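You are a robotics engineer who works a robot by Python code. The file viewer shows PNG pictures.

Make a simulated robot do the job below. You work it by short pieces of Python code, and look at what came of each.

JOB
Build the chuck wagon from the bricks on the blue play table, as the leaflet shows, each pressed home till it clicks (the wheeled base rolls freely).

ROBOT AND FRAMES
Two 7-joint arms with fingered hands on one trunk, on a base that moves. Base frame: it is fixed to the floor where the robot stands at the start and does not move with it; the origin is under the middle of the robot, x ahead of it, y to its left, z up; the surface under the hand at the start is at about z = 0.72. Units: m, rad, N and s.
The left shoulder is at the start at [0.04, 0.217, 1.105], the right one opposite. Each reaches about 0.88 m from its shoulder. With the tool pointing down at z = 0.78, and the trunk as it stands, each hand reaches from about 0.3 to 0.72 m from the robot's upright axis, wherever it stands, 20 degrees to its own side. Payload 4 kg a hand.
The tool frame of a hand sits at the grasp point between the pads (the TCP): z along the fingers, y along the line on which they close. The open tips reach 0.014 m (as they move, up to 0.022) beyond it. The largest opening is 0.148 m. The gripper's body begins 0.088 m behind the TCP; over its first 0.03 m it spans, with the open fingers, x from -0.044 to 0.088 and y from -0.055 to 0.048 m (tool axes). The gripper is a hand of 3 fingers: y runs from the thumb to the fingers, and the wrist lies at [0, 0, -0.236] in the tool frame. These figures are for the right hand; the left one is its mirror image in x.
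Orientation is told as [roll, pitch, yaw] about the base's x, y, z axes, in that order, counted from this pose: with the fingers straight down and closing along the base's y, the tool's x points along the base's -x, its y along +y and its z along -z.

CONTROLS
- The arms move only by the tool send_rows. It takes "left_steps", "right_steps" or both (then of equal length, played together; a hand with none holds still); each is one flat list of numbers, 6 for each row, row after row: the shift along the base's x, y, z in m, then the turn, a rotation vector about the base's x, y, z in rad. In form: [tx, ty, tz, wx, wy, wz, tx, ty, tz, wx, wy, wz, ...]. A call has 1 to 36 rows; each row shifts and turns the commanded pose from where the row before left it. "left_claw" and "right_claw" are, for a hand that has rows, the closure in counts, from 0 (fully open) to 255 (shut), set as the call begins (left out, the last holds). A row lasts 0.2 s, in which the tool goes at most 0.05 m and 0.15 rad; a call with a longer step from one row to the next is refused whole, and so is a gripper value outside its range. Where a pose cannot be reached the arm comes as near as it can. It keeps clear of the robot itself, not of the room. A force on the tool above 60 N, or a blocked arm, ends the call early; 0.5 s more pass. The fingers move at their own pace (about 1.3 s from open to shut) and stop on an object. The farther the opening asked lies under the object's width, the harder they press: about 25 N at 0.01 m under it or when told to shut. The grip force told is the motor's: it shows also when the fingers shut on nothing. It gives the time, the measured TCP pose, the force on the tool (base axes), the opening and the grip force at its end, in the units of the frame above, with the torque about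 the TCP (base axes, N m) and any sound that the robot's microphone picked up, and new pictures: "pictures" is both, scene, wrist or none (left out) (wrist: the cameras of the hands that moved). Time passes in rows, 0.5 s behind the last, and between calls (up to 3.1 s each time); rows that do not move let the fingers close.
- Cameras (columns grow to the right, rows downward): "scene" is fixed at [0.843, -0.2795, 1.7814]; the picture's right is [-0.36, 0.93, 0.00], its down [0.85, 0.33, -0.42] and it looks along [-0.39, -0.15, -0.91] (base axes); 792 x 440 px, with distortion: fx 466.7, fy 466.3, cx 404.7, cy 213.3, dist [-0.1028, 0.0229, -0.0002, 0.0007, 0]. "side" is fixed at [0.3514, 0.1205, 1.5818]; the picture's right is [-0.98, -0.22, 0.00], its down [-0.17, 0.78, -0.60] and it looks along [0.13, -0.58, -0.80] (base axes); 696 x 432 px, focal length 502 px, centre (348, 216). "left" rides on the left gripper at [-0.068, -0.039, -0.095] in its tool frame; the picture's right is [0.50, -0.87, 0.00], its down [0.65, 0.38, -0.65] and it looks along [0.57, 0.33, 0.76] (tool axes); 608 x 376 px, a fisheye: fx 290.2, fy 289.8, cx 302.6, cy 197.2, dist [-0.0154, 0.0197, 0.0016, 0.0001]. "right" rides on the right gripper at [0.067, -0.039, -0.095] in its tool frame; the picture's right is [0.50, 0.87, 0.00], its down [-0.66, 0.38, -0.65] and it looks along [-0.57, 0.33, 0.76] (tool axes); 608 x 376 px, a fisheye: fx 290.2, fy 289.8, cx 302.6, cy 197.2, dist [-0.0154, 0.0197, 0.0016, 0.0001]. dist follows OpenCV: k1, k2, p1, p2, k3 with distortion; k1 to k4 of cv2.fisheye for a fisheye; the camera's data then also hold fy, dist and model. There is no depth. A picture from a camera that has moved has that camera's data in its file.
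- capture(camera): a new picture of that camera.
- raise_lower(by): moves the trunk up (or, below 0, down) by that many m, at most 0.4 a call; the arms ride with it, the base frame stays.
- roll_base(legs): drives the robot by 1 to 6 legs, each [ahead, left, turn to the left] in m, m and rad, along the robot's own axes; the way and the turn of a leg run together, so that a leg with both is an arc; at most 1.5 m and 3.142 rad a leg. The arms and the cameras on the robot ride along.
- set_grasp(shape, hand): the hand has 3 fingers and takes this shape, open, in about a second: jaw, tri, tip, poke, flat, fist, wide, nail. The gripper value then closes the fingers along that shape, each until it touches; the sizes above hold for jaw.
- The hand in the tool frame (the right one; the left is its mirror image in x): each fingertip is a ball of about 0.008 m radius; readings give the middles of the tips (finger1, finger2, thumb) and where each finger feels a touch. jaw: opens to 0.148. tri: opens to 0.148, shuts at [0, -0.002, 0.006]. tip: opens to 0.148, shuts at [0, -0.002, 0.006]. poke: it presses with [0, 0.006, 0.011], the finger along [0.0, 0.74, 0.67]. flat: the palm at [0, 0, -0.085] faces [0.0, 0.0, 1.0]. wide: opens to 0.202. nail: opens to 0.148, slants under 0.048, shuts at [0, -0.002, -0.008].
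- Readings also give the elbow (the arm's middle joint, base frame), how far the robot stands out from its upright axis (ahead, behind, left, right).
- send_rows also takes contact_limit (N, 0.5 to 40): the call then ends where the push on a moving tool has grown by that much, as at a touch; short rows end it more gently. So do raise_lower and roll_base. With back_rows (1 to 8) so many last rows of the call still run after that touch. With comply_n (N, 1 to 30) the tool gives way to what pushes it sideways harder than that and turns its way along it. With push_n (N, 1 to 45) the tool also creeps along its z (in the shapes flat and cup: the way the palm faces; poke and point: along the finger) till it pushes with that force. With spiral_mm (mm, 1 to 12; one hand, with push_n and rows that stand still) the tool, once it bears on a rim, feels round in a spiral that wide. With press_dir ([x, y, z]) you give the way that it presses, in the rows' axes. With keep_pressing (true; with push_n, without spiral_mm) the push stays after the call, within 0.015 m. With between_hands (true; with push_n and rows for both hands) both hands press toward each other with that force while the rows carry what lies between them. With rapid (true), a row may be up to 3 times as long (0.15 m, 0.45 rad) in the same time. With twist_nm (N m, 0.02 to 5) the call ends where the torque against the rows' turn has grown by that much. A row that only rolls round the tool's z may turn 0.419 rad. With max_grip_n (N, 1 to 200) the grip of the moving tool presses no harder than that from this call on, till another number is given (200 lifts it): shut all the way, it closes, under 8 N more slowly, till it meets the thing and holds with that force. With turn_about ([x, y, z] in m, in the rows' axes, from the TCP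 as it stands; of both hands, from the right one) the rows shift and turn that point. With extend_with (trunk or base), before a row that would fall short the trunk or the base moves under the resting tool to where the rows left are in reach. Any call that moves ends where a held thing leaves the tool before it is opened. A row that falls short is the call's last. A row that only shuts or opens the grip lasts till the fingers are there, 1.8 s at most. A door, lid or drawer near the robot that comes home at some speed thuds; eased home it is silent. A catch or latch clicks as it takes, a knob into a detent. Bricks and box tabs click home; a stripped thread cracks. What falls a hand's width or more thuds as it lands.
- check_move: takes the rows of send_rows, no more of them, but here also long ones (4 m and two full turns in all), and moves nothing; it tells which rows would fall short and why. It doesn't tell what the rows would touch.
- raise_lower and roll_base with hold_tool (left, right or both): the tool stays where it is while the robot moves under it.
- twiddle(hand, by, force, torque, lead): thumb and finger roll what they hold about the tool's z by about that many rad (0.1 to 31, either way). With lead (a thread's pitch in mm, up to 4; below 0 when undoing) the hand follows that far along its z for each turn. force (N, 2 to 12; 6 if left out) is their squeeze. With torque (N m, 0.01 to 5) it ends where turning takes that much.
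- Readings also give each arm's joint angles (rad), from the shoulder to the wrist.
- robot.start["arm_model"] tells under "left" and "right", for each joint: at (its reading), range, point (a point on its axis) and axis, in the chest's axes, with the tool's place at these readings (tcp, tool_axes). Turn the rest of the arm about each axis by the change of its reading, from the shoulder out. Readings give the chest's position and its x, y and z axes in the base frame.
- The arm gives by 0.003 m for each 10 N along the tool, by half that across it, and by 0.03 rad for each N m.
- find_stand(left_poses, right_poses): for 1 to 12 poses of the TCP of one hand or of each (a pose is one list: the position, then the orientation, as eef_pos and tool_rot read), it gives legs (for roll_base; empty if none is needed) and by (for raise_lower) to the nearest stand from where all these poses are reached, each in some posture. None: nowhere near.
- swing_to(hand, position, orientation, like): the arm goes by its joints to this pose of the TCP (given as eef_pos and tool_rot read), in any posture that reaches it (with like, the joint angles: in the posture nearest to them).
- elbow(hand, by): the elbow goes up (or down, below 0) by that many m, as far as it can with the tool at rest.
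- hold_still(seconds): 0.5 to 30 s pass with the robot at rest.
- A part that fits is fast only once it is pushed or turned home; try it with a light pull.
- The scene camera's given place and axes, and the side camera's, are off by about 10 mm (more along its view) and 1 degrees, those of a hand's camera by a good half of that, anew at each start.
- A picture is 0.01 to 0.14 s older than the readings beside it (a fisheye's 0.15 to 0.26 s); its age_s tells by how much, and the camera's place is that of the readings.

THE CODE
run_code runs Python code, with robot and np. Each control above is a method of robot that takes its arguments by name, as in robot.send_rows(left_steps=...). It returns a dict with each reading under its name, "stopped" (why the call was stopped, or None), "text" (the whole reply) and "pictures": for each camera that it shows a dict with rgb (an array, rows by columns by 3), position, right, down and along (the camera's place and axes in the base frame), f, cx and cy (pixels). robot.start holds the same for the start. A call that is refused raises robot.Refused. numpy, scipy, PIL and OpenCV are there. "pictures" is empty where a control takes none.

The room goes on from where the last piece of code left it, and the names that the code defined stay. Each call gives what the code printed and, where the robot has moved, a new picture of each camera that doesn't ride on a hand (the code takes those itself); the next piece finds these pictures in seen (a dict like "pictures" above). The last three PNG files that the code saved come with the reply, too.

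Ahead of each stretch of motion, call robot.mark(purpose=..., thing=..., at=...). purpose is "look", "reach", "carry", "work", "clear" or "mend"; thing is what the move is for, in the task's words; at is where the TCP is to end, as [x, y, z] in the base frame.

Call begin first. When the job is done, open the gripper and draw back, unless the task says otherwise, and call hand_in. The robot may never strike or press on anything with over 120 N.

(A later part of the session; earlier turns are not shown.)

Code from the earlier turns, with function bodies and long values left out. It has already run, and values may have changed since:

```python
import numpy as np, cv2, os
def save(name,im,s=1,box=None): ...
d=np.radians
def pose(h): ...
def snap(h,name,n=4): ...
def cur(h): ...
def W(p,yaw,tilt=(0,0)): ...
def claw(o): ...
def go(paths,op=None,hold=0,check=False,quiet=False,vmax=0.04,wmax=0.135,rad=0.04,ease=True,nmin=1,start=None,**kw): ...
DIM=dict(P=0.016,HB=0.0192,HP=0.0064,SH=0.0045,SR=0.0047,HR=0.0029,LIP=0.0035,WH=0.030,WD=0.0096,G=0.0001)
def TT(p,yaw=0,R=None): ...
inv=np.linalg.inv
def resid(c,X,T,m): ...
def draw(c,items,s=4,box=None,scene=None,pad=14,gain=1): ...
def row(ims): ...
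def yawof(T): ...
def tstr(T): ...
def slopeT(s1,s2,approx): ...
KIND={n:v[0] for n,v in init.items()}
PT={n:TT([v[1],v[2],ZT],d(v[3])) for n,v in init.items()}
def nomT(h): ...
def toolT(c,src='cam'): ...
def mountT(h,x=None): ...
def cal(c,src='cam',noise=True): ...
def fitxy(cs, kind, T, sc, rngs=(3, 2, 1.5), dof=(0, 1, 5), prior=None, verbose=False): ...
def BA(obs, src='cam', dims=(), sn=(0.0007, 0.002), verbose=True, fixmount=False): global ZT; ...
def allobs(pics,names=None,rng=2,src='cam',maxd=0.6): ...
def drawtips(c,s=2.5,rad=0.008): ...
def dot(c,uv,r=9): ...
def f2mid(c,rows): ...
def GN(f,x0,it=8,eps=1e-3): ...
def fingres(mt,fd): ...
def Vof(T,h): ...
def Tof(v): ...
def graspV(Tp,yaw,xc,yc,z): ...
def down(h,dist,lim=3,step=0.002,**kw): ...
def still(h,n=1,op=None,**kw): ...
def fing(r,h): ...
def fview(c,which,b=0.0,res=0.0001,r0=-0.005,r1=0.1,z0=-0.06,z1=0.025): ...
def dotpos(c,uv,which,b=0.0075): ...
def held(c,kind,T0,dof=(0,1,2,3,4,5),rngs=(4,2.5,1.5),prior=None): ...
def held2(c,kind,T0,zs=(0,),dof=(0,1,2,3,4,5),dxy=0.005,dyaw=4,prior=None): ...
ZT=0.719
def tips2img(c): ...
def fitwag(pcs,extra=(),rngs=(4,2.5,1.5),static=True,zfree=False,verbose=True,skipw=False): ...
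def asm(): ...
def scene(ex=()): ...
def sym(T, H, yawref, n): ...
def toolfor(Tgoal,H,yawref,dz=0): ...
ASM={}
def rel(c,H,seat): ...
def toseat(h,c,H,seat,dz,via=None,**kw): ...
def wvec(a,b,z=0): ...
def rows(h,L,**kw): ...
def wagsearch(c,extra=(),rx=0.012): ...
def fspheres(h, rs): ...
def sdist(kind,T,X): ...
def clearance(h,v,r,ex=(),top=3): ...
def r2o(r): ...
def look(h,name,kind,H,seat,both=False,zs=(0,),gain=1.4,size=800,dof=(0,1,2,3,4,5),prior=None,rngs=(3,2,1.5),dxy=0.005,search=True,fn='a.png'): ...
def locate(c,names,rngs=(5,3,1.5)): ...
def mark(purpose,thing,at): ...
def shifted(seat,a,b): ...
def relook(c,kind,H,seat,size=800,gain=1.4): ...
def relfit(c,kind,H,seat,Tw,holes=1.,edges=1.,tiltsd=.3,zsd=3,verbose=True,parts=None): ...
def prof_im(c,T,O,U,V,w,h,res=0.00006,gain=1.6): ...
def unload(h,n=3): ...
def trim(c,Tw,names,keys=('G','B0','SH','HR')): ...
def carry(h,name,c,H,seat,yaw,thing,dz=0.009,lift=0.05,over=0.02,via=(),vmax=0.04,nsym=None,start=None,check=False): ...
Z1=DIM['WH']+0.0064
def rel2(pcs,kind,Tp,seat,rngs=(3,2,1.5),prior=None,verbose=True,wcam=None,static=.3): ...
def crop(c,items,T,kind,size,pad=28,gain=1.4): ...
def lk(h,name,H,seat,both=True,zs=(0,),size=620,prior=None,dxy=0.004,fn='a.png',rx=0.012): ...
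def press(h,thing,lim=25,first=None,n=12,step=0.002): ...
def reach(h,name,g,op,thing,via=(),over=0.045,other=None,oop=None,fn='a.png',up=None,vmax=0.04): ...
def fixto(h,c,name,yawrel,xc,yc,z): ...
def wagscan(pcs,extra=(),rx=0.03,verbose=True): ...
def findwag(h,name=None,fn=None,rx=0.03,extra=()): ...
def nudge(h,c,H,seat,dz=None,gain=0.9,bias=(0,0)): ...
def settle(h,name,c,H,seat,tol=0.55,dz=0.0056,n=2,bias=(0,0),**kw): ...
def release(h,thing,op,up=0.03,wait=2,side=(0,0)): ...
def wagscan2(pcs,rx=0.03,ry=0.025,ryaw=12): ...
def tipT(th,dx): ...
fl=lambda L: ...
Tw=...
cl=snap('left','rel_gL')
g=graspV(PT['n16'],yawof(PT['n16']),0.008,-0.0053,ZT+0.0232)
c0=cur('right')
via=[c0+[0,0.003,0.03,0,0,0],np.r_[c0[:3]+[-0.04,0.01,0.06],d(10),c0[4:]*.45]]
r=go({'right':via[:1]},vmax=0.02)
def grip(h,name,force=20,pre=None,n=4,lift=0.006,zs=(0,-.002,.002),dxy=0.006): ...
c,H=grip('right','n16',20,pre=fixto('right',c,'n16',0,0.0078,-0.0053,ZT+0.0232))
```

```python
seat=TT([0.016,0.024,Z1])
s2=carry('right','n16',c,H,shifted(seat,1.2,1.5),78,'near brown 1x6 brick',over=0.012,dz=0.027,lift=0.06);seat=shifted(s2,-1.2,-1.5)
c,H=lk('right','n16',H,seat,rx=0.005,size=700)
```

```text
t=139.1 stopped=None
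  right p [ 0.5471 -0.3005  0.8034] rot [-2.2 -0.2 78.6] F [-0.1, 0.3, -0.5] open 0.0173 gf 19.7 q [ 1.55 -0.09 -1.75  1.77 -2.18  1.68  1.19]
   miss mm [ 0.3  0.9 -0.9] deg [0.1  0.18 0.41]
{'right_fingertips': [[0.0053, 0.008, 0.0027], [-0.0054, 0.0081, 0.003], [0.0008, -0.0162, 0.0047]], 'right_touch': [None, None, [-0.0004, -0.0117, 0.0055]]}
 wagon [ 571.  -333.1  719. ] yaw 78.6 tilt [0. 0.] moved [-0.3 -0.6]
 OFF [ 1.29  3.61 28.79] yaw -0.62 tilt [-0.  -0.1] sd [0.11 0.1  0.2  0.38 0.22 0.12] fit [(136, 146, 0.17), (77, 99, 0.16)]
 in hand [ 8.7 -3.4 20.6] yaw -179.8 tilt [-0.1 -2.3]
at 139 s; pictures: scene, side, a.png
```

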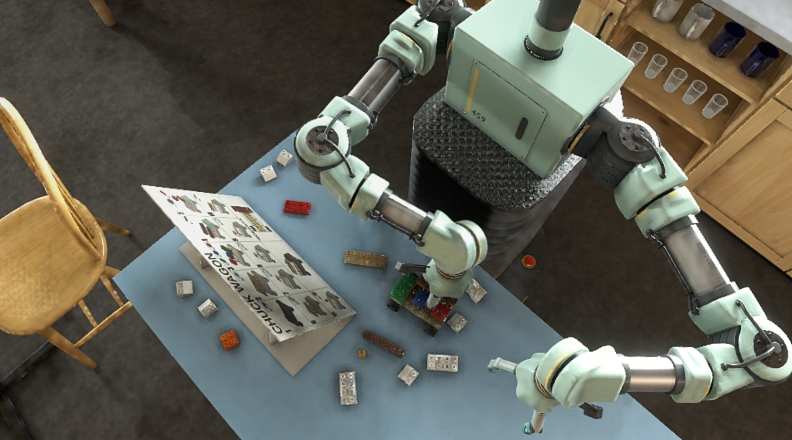

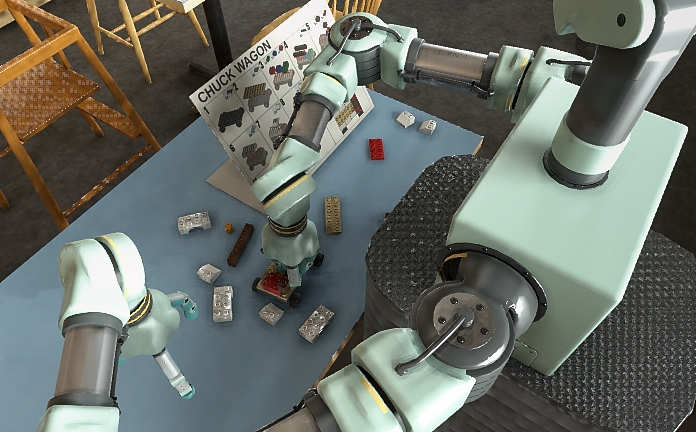

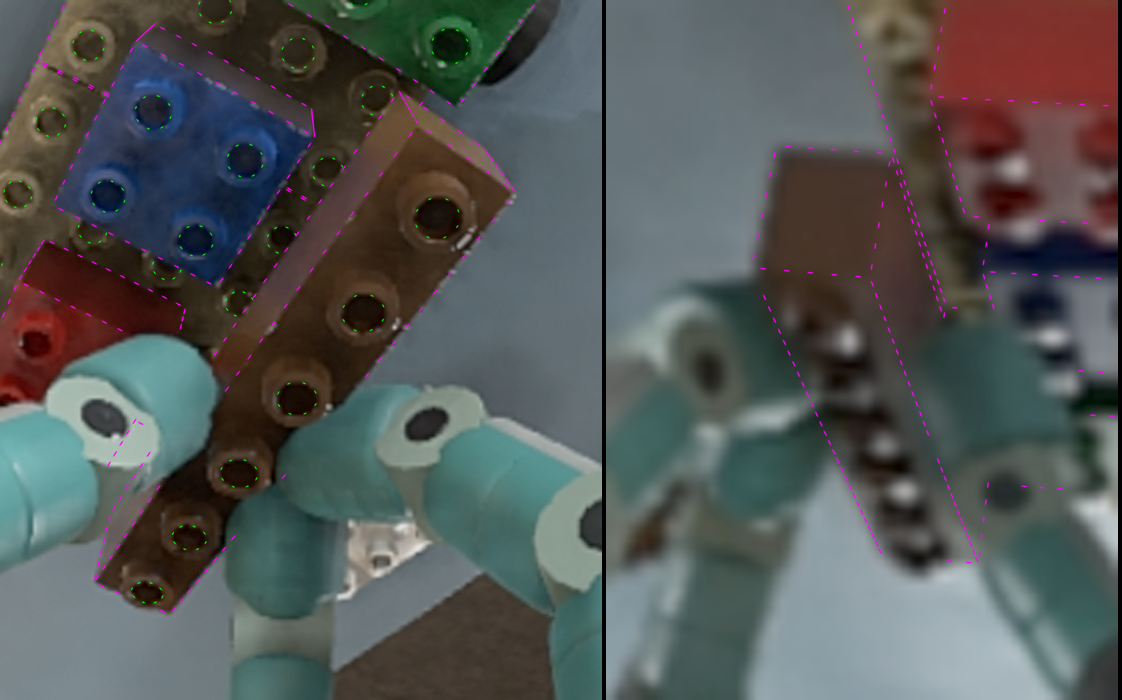

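```python
r=toseat('right',c,H,shifted(seat,0.8,1.0),0.0095,via=0.013,vmax=0.005,rad=0.003,contact_limit=3);fing(r,'right')
c,H=lk('right','n16',H,seat,rx=0.005,size=700)
```

```text
t=140.7 stopped=None
  right p [ 0.549  -0.2999  0.7842] rot [-2.9  0.  79.1] F [-0.4, 0.4, 0.1] open 0.0173 gf 20.1 q [ 1.52 -0.1  -1.78  1.76 -2.21  1.66  1.19]
   miss mm [ 1.6  2.5 -2.9] deg [ 0.31 -0.21 -0.63]
{'right_fingertips': [[0.0053, 0.008, 0.0027], [-0.0054, 0.0081, 0.003], [0.0008, -0.0162, 0.0047]], 'right_touch': [None, None, [-0.0007, -0.0121, 0.0052]]}
 wagon [ 570.9 -330.6  719. ] yaw 78.4 tilt [0. 0.] moved [2.4 0.6]
 OFF [-0.13 -0.38  6.51] yaw 0.33 tilt [-0.2  1. ] sd [0.16 0.12 0.26 0.56 0.3  0.15] fit [(106, 113, 0.23), (75, 84, 0.15)]
 in hand [ 8.7 -3.5 20.6] yaw -179.6 tilt [ 0.  -1.9]
at 141 s; pictures: scene, side, a.png
```

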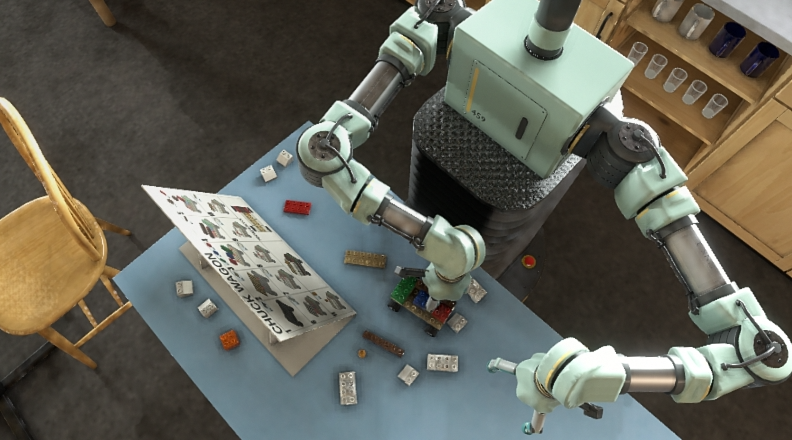

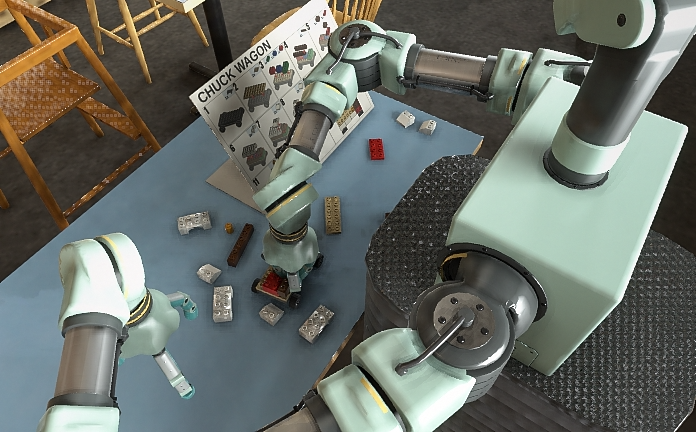

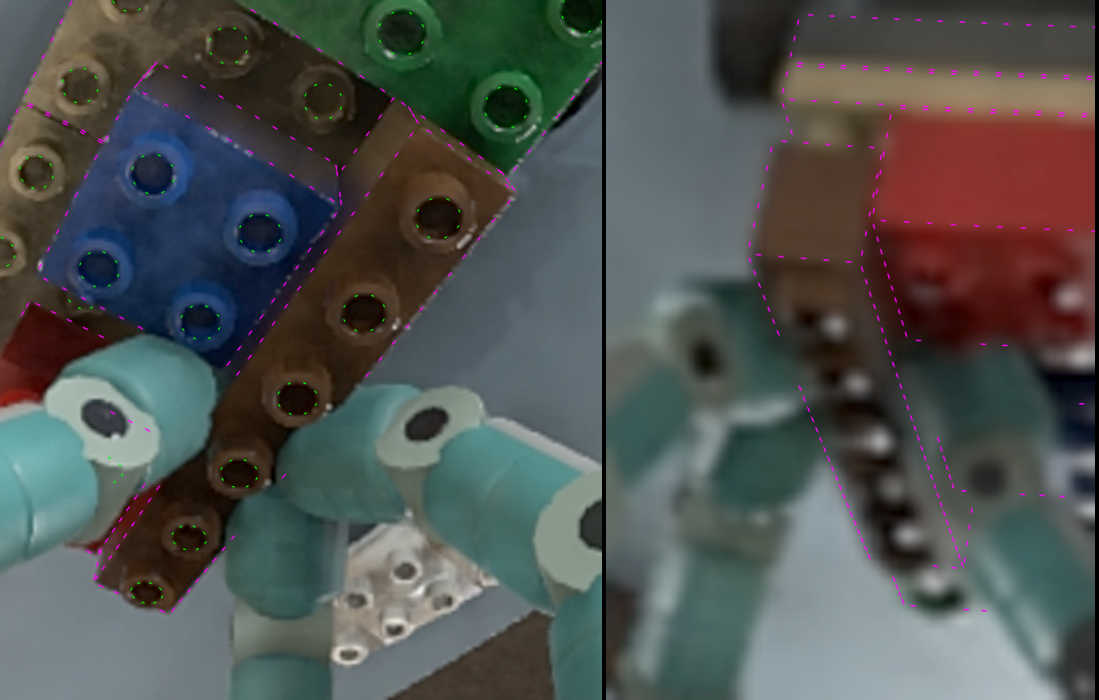

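```python
r=press('right','near brown 1x6 brick',38,np.r_[wvec(0,.2,-1.5),0,0,-d(.25)],n=13)
c,H=lk('right','n16',H,seat,zs=(0,-.002,-.004),rx=0.006,size=700)
```

```text
t=144.3 stopped=stopped in row 14 (right hand): the force on the tool changed by as much as was asked; the commanded pose now lies on the row's line, as far along as the tool got heard=click
  right p [ 0.5522 -0.2969  0.7768] rot [-3.6 -0.8 79.3] F [-0.7, -0.3, 3.0] open 0.0179 gf 20.5 q [ 1.5  -0.1  -1.79  1.75 -2.24  1.64  1.21]
  >> ['heard: click']
{'right_fingertips': [[0.005, 0.0103, 0.002], [-0.0054, 0.01, 0.0037], [-0.0001, -0.0161, 0.0047]], 'right_touch': [None, None, [-0.0006, -0.0105, 0.0036]]}
 wagon [ 571.7 -327.2  719. ] yaw 78.4 tilt [0. 0.] moved [ 3.5 -0.1]
 OFF [-0.52 -0.57  0.19] yaw 0.17 tilt [0.3 1. ] sd [0.17 0.13 0.24 0.63 0.29 0.15] fit [(99, 103, 0.2), (79, 85, 0.17)]
 in hand [ 9.2 -2.6 17.7] yaw -179.5 tilt [-1.  -2.7]
at 144 s; pictures: scene, side, a.png
```

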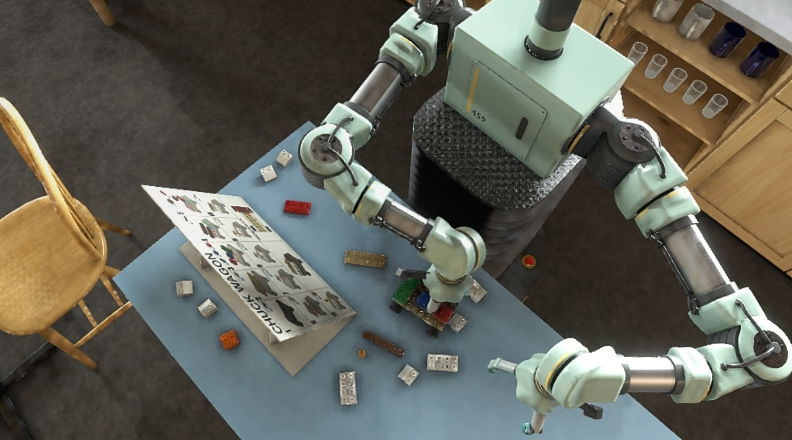

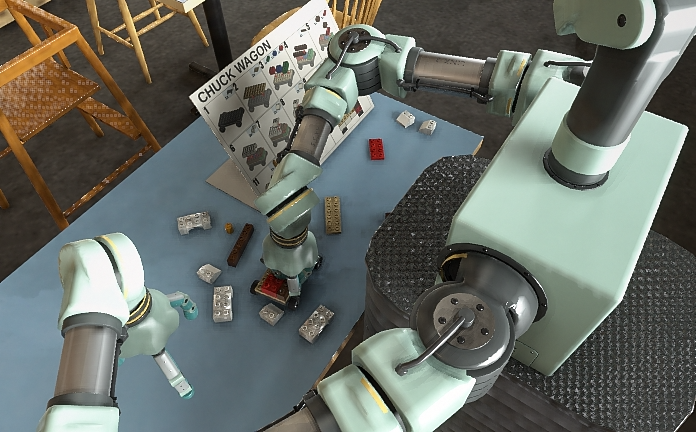

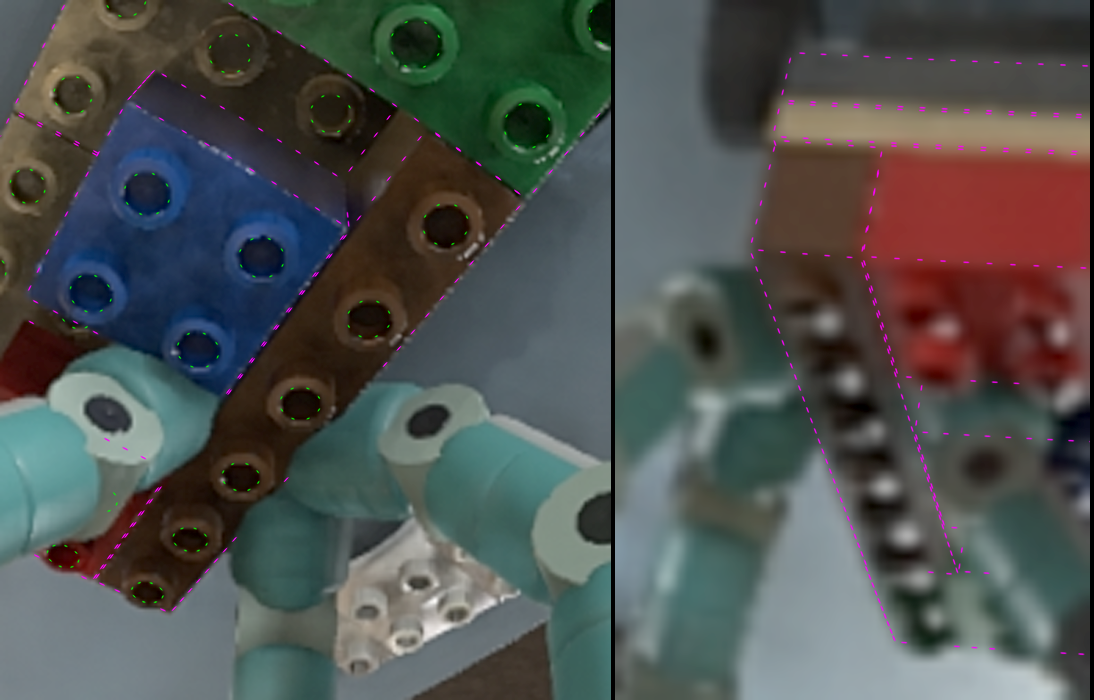

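```python
ASM['n16']=seat.copy()
r=rows('right',[wvec(-8,0,1.0),wvec(-10,0,0.2),wvec(-4,0,0)]);PT['wagon']=PT['wagon']@TT([-0.022,0,0])
mark('clear','near brown 1x6 brick',pose('right')[0]+[0,0,0.012])
r=rows('right',[wvec(0,1.5,0.3),wvec(0,2,0.5),wvec(0,1.5,2),[0,0,0.004],[0,0,0.005]],right_claw=claw(0.046));fing(r,'right')
cl=snap('left','relL');c=snap('right','relR');wagscan([cl],rx=0.012);wagsearch(c,(),0.004);fitwag([cl,c],(),(3,2,1.5),zfree=True);PT['wagon'][2,3]=ZT
save('a.png',row([draw(cal(c),asm(),600),draw(cal(cl),asm(),500,pad=30)]))
```

```text
t=145.4 stopped=None
  right p [ 0.547  -0.3183  0.7755] rot [-3.7 -0.6 79.1] F [-1.3, 0.7, -0.1] open 0.0178 gf 19.4 q [ 1.51 -0.05 -1.8   1.81 -2.24  1.63  1.21]
t=146.9 stopped=None
  right p [ 0.5422 -0.3186  0.7877] rot [-3.7 -0.6 79.1] F [-0.8, -0.6, 0.1] open 0.0462 gf 0.1 q [ 1.53 -0.04 -1.78  1.84 -2.23  1.65  1.22]
{'right_fingertips': [[0.0262, 0.0159, 0.0069], [-0.0262, 0.0166, 0.0054], [0.0, -0.0321, 0.0057]]}
 scan 0 mm score 4002 next 3420 at -12 median 3319
wagon [ 566.9 -348.1  719.1] yaw 79.9 tilt [0. 0.] moved [-0.85  1.04  0.01  0.11] sd [0.22 0.28 0.1 ] n 873/933 med 0.32 nz [-1.  -0.1  0.  -0.4  0.5  1.6  0.3  1.4  1.6 -1.2 -0.6 -1.4]
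at 147 s; pictures: scene, side, a.png
```

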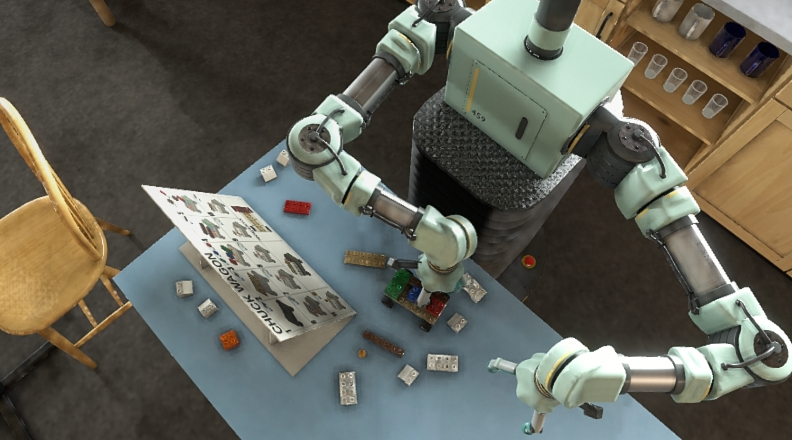

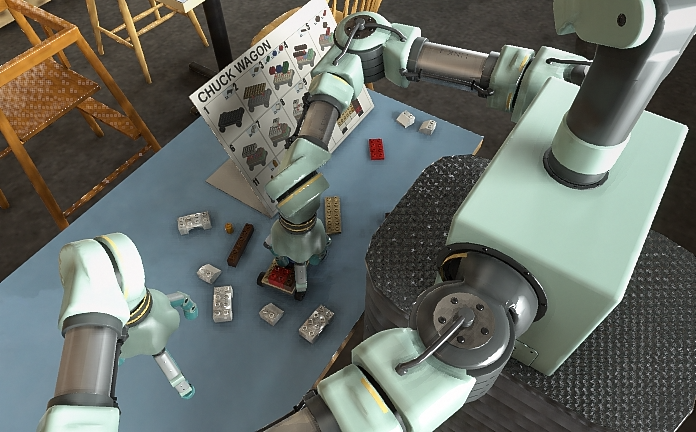

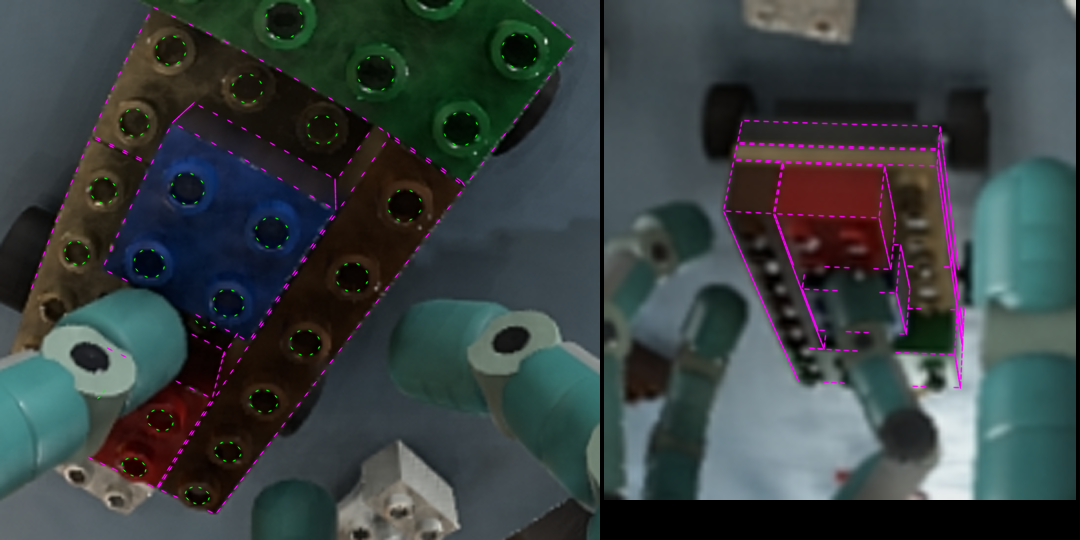

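```python
g=graspV(PT['f16'],yawof(PT['f16'])-np.pi,-0.008,-0.0053,ZT+0.0232);print(g,clearance('left',g,0.031,['f16']))
c0=cur('right');cl0=cur('left');print(cl0)
pr={'right':[c0+[0,0,0.03,0,0,0],W([0.51,-0.46,0.85],55),W([0.475,-0.56,0.85],30)]}
pl={'left':[W([0.70,-0.2,0.87],0)]}
go({**pr,**pl},check=True)
mark('reach','far brown 1x6 brick',g)
r=go({**pr,**pl},op={'right':0.12,'left':0.046},wmax=0.145)
go({'left':[g+[0,0,0.06,0,0,0],g]},check=True)
```

```text
[ 0.69056164 -0.36827882  0.7422     -1.64959274  0.          0.        ] [(-3.3, 'cone', 'f1'), (15.0, 'sb', 'f2'), (28.2, 'wagon', 'th')]
[ 0.6799     -0.0897      0.8672      1.9200015  -0.00247679 -0.0019661 ]
16 rows: every row is in reach
left fingertips at the last pose, as now bent (base frame): [[0.759, -0.165, 0.865], [0.641, -0.165, 0.865], [0.7, -0.267, 0.865]]
right fingertips at the last pose, as now bent (base frame): [[0.445, -0.559, 0.844], [0.49, -0.533, 0.844], [0.491, -0.587, 0.844]]
t=150.4 stopped=None
  right p [ 0.476  -0.5615  0.8497] rot [ 0.2 -0.3 30. ] F [-0.1, -0.7, -0.5] open 0.12 gf 0.0 q [ 1.6   0.68 -1.66  2.2  -2.17  1.81  1.62]
  left p [ 0.7013 -0.1992  0.8706] rot [0.1 0.3 0.3] F [-0.6, 0.3, 0.2] open 0.0457 gf 0.0 q [ 1.7   0.92 -1.72  1.91 -2.08  1.81 -0.76]
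   miss mm [ 1.  -1.5 -0.3] deg [-0.03  0.29 -0.16]
   miss mm [1.3 0.8 0.6] deg [0.29 0.06 0.34]
15 rows: every row is in reach
left fingertips at the last pose, as now bent (base frame): [[0.703, -0.396, 0.737], [0.708, -0.344, 0.737], [0.66, -0.367, 0.737]]
at 150 s; pictures: scene, side
```

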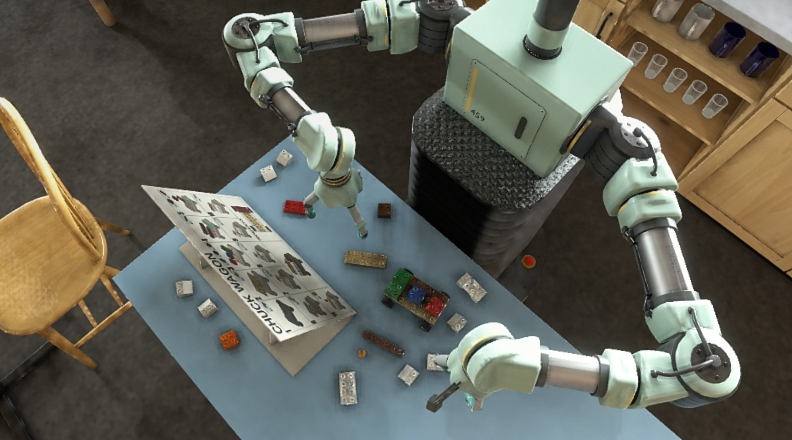

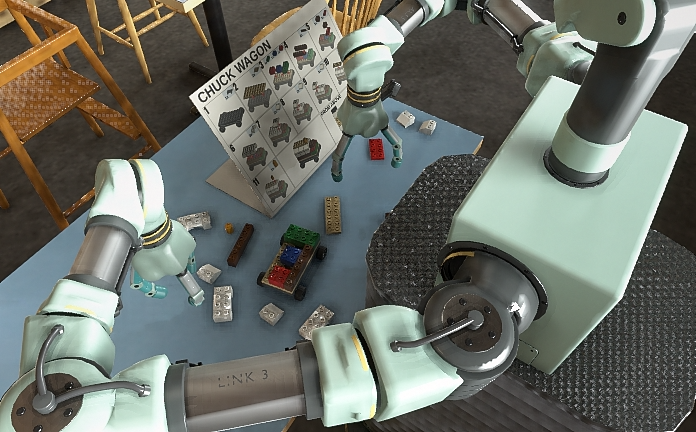

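```python
import inspect
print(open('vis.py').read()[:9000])
cl=snap('left','Q0l');cr=snap('right','Q0r')
save('a.png',row([cv2.resize(cl['rgb'],None,fx=1.5,fy=1.5),cv2.resize(cr['rgb'],None,fx=1.5,fy=1.5)]))
s1=robot.capture(camera='scene')['pictures']['scene'];s2=robot.capture(camera='side')['pictures']['side']
save('b.png',row([s1['rgb'],s2['rgb']]))
```

```text
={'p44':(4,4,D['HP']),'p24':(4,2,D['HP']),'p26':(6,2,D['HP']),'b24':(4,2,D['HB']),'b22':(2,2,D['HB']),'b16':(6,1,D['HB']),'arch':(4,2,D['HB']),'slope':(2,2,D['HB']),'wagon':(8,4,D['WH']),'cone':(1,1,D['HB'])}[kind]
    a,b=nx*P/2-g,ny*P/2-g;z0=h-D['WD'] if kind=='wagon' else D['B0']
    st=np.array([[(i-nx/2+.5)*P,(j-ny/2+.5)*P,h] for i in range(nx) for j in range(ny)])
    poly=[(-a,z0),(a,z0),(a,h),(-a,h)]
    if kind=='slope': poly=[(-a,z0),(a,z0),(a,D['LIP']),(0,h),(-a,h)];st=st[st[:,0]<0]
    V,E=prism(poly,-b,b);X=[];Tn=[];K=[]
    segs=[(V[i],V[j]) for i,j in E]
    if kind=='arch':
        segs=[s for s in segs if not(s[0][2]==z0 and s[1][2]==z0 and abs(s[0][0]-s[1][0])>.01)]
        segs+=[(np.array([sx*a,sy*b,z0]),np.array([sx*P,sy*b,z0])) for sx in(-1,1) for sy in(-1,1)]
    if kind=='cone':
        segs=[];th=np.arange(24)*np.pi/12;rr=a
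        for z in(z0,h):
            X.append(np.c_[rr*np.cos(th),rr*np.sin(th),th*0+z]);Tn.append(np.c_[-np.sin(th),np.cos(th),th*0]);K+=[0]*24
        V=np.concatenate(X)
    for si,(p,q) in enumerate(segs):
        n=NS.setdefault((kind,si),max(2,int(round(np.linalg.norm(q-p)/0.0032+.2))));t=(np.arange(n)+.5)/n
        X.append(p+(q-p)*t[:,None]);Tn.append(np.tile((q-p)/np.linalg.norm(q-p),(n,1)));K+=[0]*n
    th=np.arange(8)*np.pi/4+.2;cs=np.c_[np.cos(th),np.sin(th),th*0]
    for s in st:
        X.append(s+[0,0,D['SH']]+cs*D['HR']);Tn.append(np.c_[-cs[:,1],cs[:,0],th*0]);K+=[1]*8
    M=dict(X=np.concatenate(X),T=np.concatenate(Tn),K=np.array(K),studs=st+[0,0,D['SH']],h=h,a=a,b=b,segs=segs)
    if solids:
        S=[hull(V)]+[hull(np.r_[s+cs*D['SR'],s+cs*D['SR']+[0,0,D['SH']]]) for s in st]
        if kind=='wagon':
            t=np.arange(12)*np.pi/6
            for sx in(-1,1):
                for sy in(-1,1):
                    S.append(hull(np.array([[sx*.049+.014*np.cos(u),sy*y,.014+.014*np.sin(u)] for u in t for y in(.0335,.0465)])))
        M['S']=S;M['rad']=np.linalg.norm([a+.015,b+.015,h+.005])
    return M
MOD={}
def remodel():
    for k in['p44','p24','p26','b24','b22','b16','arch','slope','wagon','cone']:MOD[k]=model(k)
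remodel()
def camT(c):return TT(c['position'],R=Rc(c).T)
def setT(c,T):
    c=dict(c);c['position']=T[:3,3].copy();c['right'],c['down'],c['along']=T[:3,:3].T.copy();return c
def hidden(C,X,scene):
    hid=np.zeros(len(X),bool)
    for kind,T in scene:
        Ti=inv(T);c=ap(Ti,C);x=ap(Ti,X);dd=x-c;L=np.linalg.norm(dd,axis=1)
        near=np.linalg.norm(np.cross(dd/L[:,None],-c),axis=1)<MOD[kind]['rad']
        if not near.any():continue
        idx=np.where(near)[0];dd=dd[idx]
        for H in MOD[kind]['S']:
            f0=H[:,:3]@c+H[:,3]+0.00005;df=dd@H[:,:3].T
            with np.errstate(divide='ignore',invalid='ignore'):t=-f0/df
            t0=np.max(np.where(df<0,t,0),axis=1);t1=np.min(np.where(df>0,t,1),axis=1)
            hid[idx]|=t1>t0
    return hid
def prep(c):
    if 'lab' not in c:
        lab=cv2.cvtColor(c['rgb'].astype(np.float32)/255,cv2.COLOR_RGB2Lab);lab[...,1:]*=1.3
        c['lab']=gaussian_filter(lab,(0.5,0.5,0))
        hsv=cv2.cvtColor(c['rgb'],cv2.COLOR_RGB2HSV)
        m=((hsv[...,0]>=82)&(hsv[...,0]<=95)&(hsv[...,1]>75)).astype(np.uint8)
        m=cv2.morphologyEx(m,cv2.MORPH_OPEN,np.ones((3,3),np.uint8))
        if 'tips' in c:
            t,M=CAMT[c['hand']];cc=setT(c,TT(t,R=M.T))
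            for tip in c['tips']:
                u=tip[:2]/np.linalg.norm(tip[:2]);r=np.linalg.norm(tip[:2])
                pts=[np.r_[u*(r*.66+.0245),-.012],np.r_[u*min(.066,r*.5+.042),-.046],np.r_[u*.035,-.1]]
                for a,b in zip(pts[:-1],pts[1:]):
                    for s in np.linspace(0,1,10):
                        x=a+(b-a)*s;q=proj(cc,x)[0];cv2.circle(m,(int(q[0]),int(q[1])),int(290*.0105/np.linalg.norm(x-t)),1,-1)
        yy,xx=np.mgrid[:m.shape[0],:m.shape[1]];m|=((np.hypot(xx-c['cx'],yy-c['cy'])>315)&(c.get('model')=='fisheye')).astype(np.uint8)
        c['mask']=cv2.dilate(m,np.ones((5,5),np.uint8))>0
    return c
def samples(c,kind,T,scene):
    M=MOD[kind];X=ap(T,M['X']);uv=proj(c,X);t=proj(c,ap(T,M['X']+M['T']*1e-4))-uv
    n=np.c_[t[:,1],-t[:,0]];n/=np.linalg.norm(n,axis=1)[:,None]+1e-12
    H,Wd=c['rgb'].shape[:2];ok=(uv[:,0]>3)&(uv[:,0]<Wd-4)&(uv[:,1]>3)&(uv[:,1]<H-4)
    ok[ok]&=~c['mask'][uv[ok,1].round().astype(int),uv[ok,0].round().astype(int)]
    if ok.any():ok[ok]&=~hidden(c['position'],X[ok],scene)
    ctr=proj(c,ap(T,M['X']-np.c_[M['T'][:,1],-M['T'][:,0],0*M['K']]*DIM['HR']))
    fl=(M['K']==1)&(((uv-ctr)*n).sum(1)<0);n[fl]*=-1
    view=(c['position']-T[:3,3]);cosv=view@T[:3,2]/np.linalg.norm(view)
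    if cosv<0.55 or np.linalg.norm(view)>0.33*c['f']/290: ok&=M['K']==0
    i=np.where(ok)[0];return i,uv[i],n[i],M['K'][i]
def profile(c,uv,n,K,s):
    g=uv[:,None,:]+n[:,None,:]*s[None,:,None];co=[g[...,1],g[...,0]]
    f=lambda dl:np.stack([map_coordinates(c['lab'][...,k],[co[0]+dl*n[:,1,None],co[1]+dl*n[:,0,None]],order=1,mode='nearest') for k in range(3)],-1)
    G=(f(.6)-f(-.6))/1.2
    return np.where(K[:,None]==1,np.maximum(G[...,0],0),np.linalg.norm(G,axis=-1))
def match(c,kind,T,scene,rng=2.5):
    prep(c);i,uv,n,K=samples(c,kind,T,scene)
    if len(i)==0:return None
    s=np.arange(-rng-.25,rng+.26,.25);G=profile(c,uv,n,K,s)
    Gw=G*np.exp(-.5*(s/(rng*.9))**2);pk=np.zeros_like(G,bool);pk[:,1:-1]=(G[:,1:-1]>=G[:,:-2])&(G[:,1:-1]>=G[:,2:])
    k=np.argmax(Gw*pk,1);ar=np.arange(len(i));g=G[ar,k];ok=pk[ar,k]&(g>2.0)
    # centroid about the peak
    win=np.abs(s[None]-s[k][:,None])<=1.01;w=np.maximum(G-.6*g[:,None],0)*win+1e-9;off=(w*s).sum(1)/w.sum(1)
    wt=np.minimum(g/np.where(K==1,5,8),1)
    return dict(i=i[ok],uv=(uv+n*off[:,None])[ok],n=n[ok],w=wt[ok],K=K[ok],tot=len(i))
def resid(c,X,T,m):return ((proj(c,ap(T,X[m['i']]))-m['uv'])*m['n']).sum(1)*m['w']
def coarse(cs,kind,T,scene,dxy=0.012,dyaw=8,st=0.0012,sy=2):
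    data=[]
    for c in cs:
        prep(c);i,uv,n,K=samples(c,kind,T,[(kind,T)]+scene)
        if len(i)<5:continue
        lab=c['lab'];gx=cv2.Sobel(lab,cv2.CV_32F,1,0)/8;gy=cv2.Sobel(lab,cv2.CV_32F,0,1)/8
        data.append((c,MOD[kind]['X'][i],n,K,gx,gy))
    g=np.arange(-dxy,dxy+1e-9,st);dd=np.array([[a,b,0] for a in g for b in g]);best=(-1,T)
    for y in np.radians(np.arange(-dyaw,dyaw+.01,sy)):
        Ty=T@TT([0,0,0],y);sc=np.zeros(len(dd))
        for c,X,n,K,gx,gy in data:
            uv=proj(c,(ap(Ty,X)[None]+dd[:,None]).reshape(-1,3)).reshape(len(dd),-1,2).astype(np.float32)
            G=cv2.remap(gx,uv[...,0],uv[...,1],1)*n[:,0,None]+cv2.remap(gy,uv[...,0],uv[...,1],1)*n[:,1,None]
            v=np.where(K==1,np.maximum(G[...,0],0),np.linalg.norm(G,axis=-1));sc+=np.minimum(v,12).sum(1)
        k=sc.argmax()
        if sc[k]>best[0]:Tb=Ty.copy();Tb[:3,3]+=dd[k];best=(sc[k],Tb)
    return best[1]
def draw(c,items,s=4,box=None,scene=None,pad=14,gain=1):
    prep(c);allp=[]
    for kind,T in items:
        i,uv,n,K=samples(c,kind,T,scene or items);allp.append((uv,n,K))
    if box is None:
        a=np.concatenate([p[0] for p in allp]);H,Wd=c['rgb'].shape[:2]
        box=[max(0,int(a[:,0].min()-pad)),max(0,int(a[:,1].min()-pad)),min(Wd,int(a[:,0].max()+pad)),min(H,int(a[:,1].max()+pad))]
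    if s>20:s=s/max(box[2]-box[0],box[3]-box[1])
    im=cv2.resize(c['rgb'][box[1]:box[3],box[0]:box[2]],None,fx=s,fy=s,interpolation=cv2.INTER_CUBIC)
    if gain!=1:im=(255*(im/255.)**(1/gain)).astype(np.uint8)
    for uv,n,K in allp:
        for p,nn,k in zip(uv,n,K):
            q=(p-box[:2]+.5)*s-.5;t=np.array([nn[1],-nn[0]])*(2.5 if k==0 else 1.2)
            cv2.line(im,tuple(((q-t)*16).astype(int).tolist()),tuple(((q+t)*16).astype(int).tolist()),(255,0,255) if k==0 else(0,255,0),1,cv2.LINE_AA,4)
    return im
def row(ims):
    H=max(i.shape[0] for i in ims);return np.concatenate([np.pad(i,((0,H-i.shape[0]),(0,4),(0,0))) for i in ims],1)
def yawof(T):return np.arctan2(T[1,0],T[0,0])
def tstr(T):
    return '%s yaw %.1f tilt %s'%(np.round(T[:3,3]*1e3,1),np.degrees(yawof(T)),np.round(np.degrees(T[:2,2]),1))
at 150 s; pictures: a.png, b.png
```

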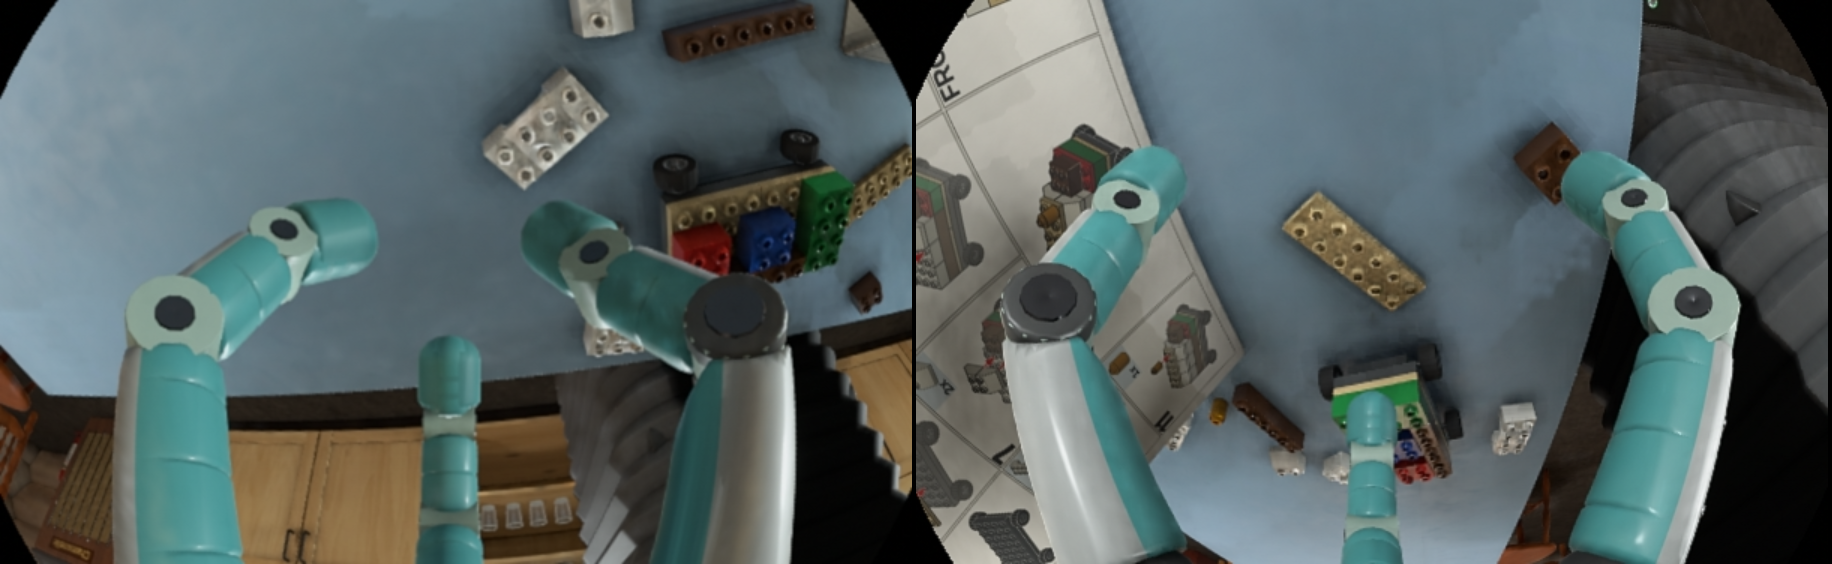

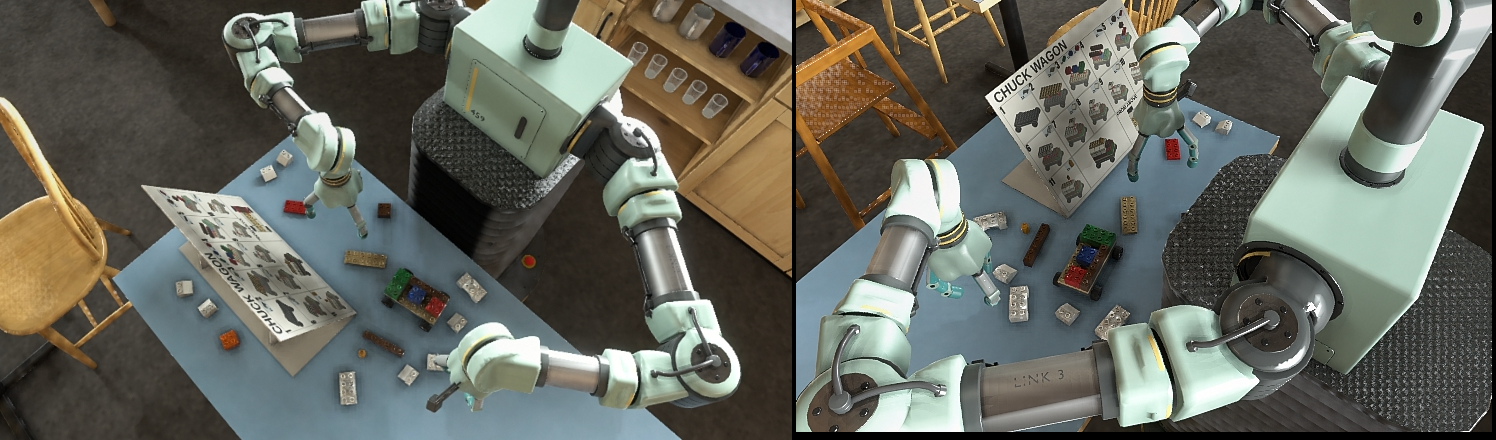

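```python
y=yawof(PT['f16'])-np.pi
for op in (0.046,0.040,0.036,0.032):
  for yc in(-0.0053,-0.004):
    for xc in (-0.008,0.008):
      g=graspV(PT['f16'],y,xc,yc,ZT+0.0232)
      print(op,yc,xc,np.round(g[:2]*1e3,1),clearance('left',g,op/2+.008,['f16'],2),clearance('left',g,op/2+.008,[n for n in PT if n!='f16'],1))
print(tstr(PT['cone']),DIM)
s0=robot.start['pictures']['scene']['rgb']
save('b.png',row([s0,cv2.resize(s1['rgb'][200:320,460:600],None,fx=3.6,fy=3.6,interpolation=cv2.INTER_CUBIC)]))
```

```text
0.046 -0.0053 -0.008 [ 690.6 -368.3] [(-3.3, 'cone', 'f1'), (15.0, 'sb', 'f2')] [(6.0, 'f16', 'f1')]
0.046 -0.0053 0.008 [ 689.3 -384.2] [(1.4, 'cone', 'f1'), (23.1, 'wagon', 'th')] [(6.0, 'f16', 'f2')]
0.046 -0.004 -0.008 [ 689.3 -368.2] [(-3.1, 'cone', 'f1'), (15.2, 'sb', 'f2')] [(4.7, 'f16', 'f2')]
0.046 -0.004 0.008 [ 688.  -384.1] [(2.4, 'cone', 'f1'), (21.8, 'wagon', 'th')] [(4.7, 'f16', 'f1')]
0.04 -0.0053 -0.008 [ 690.6 -368.3] [(-3.0, 'cone', 'f1'), (16.5, 'sb', 'f2')] [(4.5, 'f16', 'f1')]
0.04 -0.0053 0.008 [ 689.3 -384.2] [(1.1, 'cone', 'f1'), (25.4, 'wagon', 'th')] [(4.5, 'f16', 'f2')]
0.04 -0.004 -0.008 [ 689.3 -368.2] [(-1.7, 'cone', 'f1'), (16.7, 'sb', 'f2')] [(3.2, 'f16', 'f1')]
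0.04 -0.004 0.008 [ 688.  -384.1] [(2.1, 'cone', 'f1'), (24.1, 'wagon', 'th')] [(3.2, 'f16', 'f1')]
0.036 -0.0053 -0.008 [ 690.6 -368.3] [(-1.7, 'cone', 'f1'), (17.4, 'sb', 'f2')] [(3.5, 'f16', 'f1')]
0.036 -0.0053 0.008 [ 689.3 -384.2] [(0.9, 'cone', 'f1'), (27.0, 'wagon', 'th')] [(3.5, 'f16', 'f1')]
0.036 -0.004 -0.008 [ 689.3 -368.2] [(-1.4, 'cone', 'f1'), (17.6, 'sb', 'f2')] [(2.2, 'f16', 'f1')]
0.036 -0.004 0.008 [ 688.  -384.1] [(2.1, 'cone', 'f1'), (25.7, 'wagon', 'th')] [(2.2, 'f16', 'f1')]
0.032 -0.0053 -0.008 [ 690.6 -368.3] [(-1.7, 'cone', 'f1'), (18.3, 'sb', 'f2')] [(2.5, 'f16', 'f1')]
0.032 -0.0053 0.008 [ 689.3 -384.2] [(0.9, 'cone', 'f1'), (28.6, 'wagon', 'th')] [(2.5, 'f16', 'f1')]
0.032 -0.004 -0.008 [ 689.3 -368.2] [(-0.9, 'cone', 'f1'), (18.5, 'sb', 'f2')] [(1.2, 'f16', 'f1')]
0.032 -0.004 0.008 [ 688.  -384.1] [(2.1, 'cone', 'f1'), (27.3, 'wagon', 'th')] [(1.2, 'f16', 'f1')]
[ 722.3 -408.7  719. ] yaw 69.6 tilt [0. 0.] {'P': 0.016, 'HB': 0.0192, 'HP': 0.0064, 'SH': np.float64(0.0043), 'SR': 0.0047, 'HR': 0.00275, 'LIP': np.float64(0.007200000000000001), 'WH': 0.0317, 'WD': 0.0087, 'G': 0.0002, 'B0': 0.0005}
at 150 s; pictures: b.png
```

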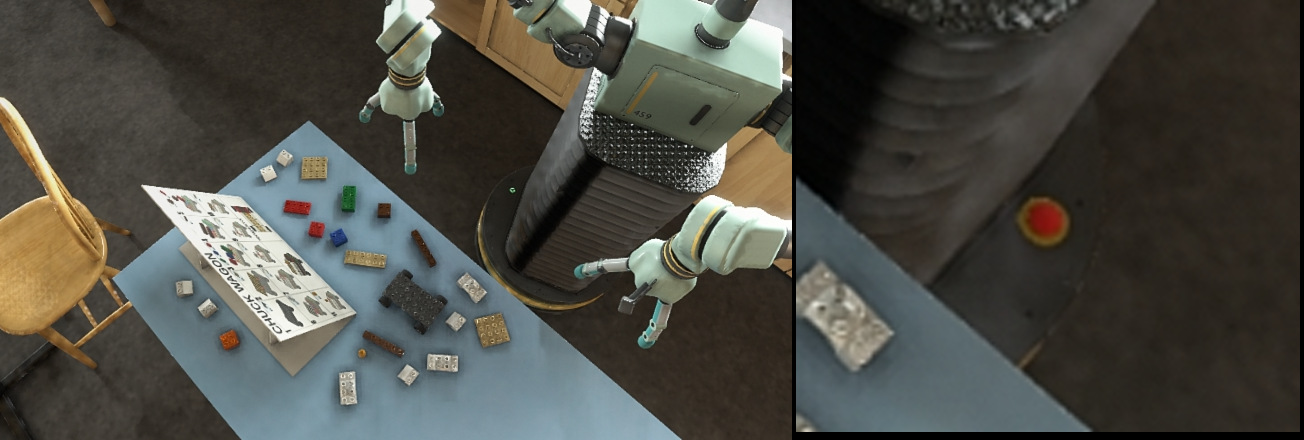

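```python
y=yawof(PT['f16'])-np.pi
g=graspV(PT['f16'],y,-0.008,-0.0045,ZT+0.0237)
c=reach('left','f16',g,0.036,'far brown 1x6 brick',over=0.04)
print(fixto('left',c,'f16',-np.pi,-0.008,-0.0053,ZT+0.0232))
```

```text
clear [(-1.0, 'cone', 'f1'), (17.9, 'sb', 'f2'), (31.4, 'wagon', 'th')] [(-1.0, 'cone', 'f1')]
t=154.8 stopped=None
  left p [ 0.69   -0.3685  0.7413] rot [ -0.3  -0.2 -94.5] F [0.6, 0.3, 0.4] open 0.0357 gf 0.0 q [ 1.52  0.42 -1.9   1.57 -2.03  1.44 -2.09]
   miss mm [ 0.2 -0.3 -1.4] deg [ 0.03 -0.15  0.3 ]
nz [ 0.4 -0.5  0.4  3.4  4.2  2.3]
f16 moved [ 0. -0.] 0.5 128 165 0.32 | in tool [-7.  -3.  21.4] yaw -0.6 tilt [ 0.1 -0.5]
[0.0021271  0.00090345 0.00185835 0.         0.         0.01075991]
at 155 s; pictures: scene, side, a.png
```

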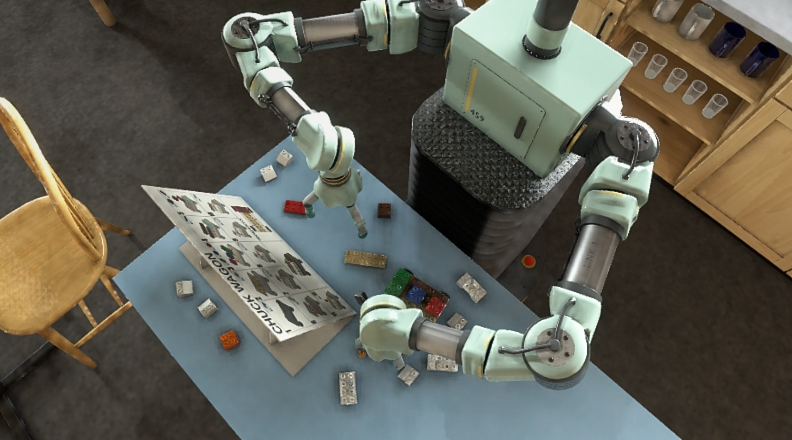

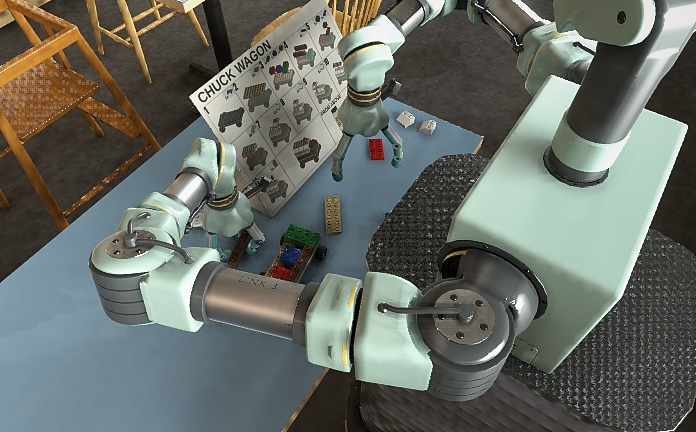

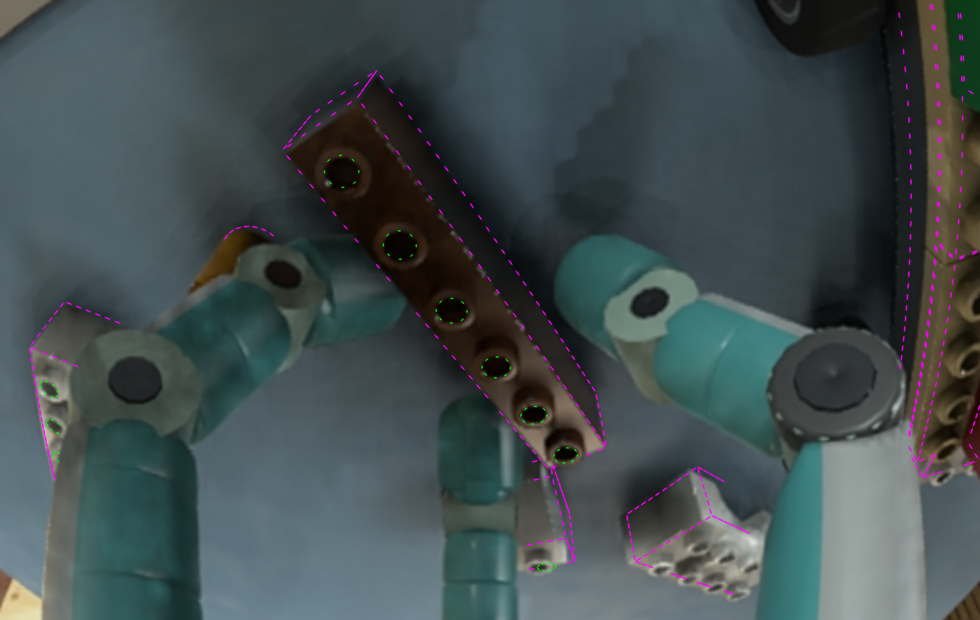

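```python
c,H=grip('left','f16',15,pre=np.array([0.001,0.0007,0.0012,0,0,0.008]),n=4)
cw=findwag('right',fn='b.png')
```

```text
t=156.3 stopped=None
  left p [ 0.6899 -0.3688  0.7434] rot [ -0.3  -0.2 -94.5] F [0.2, 0.1, 1.0] open 0.0198 gf 15.3 q [ 1.53  0.43 -1.9   1.58 -2.02  1.44 -2.09]
t=157.2 stopped=None
  left p [ 0.688  -0.3659  0.7491] rot [ -0.3  -0.2 -94.5] F [-0.8, 0.4, -0.5] open 0.0193 gf 15.2 q [ 1.54  0.43 -1.9   1.58 -2.02  1.45 -2.09]
{'left_fingertips': [[-0.007, 0.0084, 0.0024], [0.0051, 0.0083, 0.0028], [0.0, -0.0189, 0.0051]], 'left_touch': [[-0.0038, 0.0052, 0.005], [0.004, 0.004, 0.0055], [0.0001, -0.0121, 0.0057]]}
in hand [-7.6 -3.5 23.2] yaw 0.6 tilt [-0.3 -3.3] {'n': 127, 'tot': 143, 'med': 0.19, 'sd': array([0.11, 0.1 , 0.22, 0.36, 0.25, 0.12])}
 scan 1 mm score 3367 next 2722 at 10 median 2086
wagon [ 567.1 -347.5  719. ] yaw 80.0 tilt [0. 0.] moved [-0.37  2.41  0.13  0.01] sd [0.51 0.46 0.2 ] n 463/498 med 0.27 nz [ 1.   1.1  0.5 -0.7  0.4 -2.3]
at 157 s; pictures: scene, side, a.png, b.png
```

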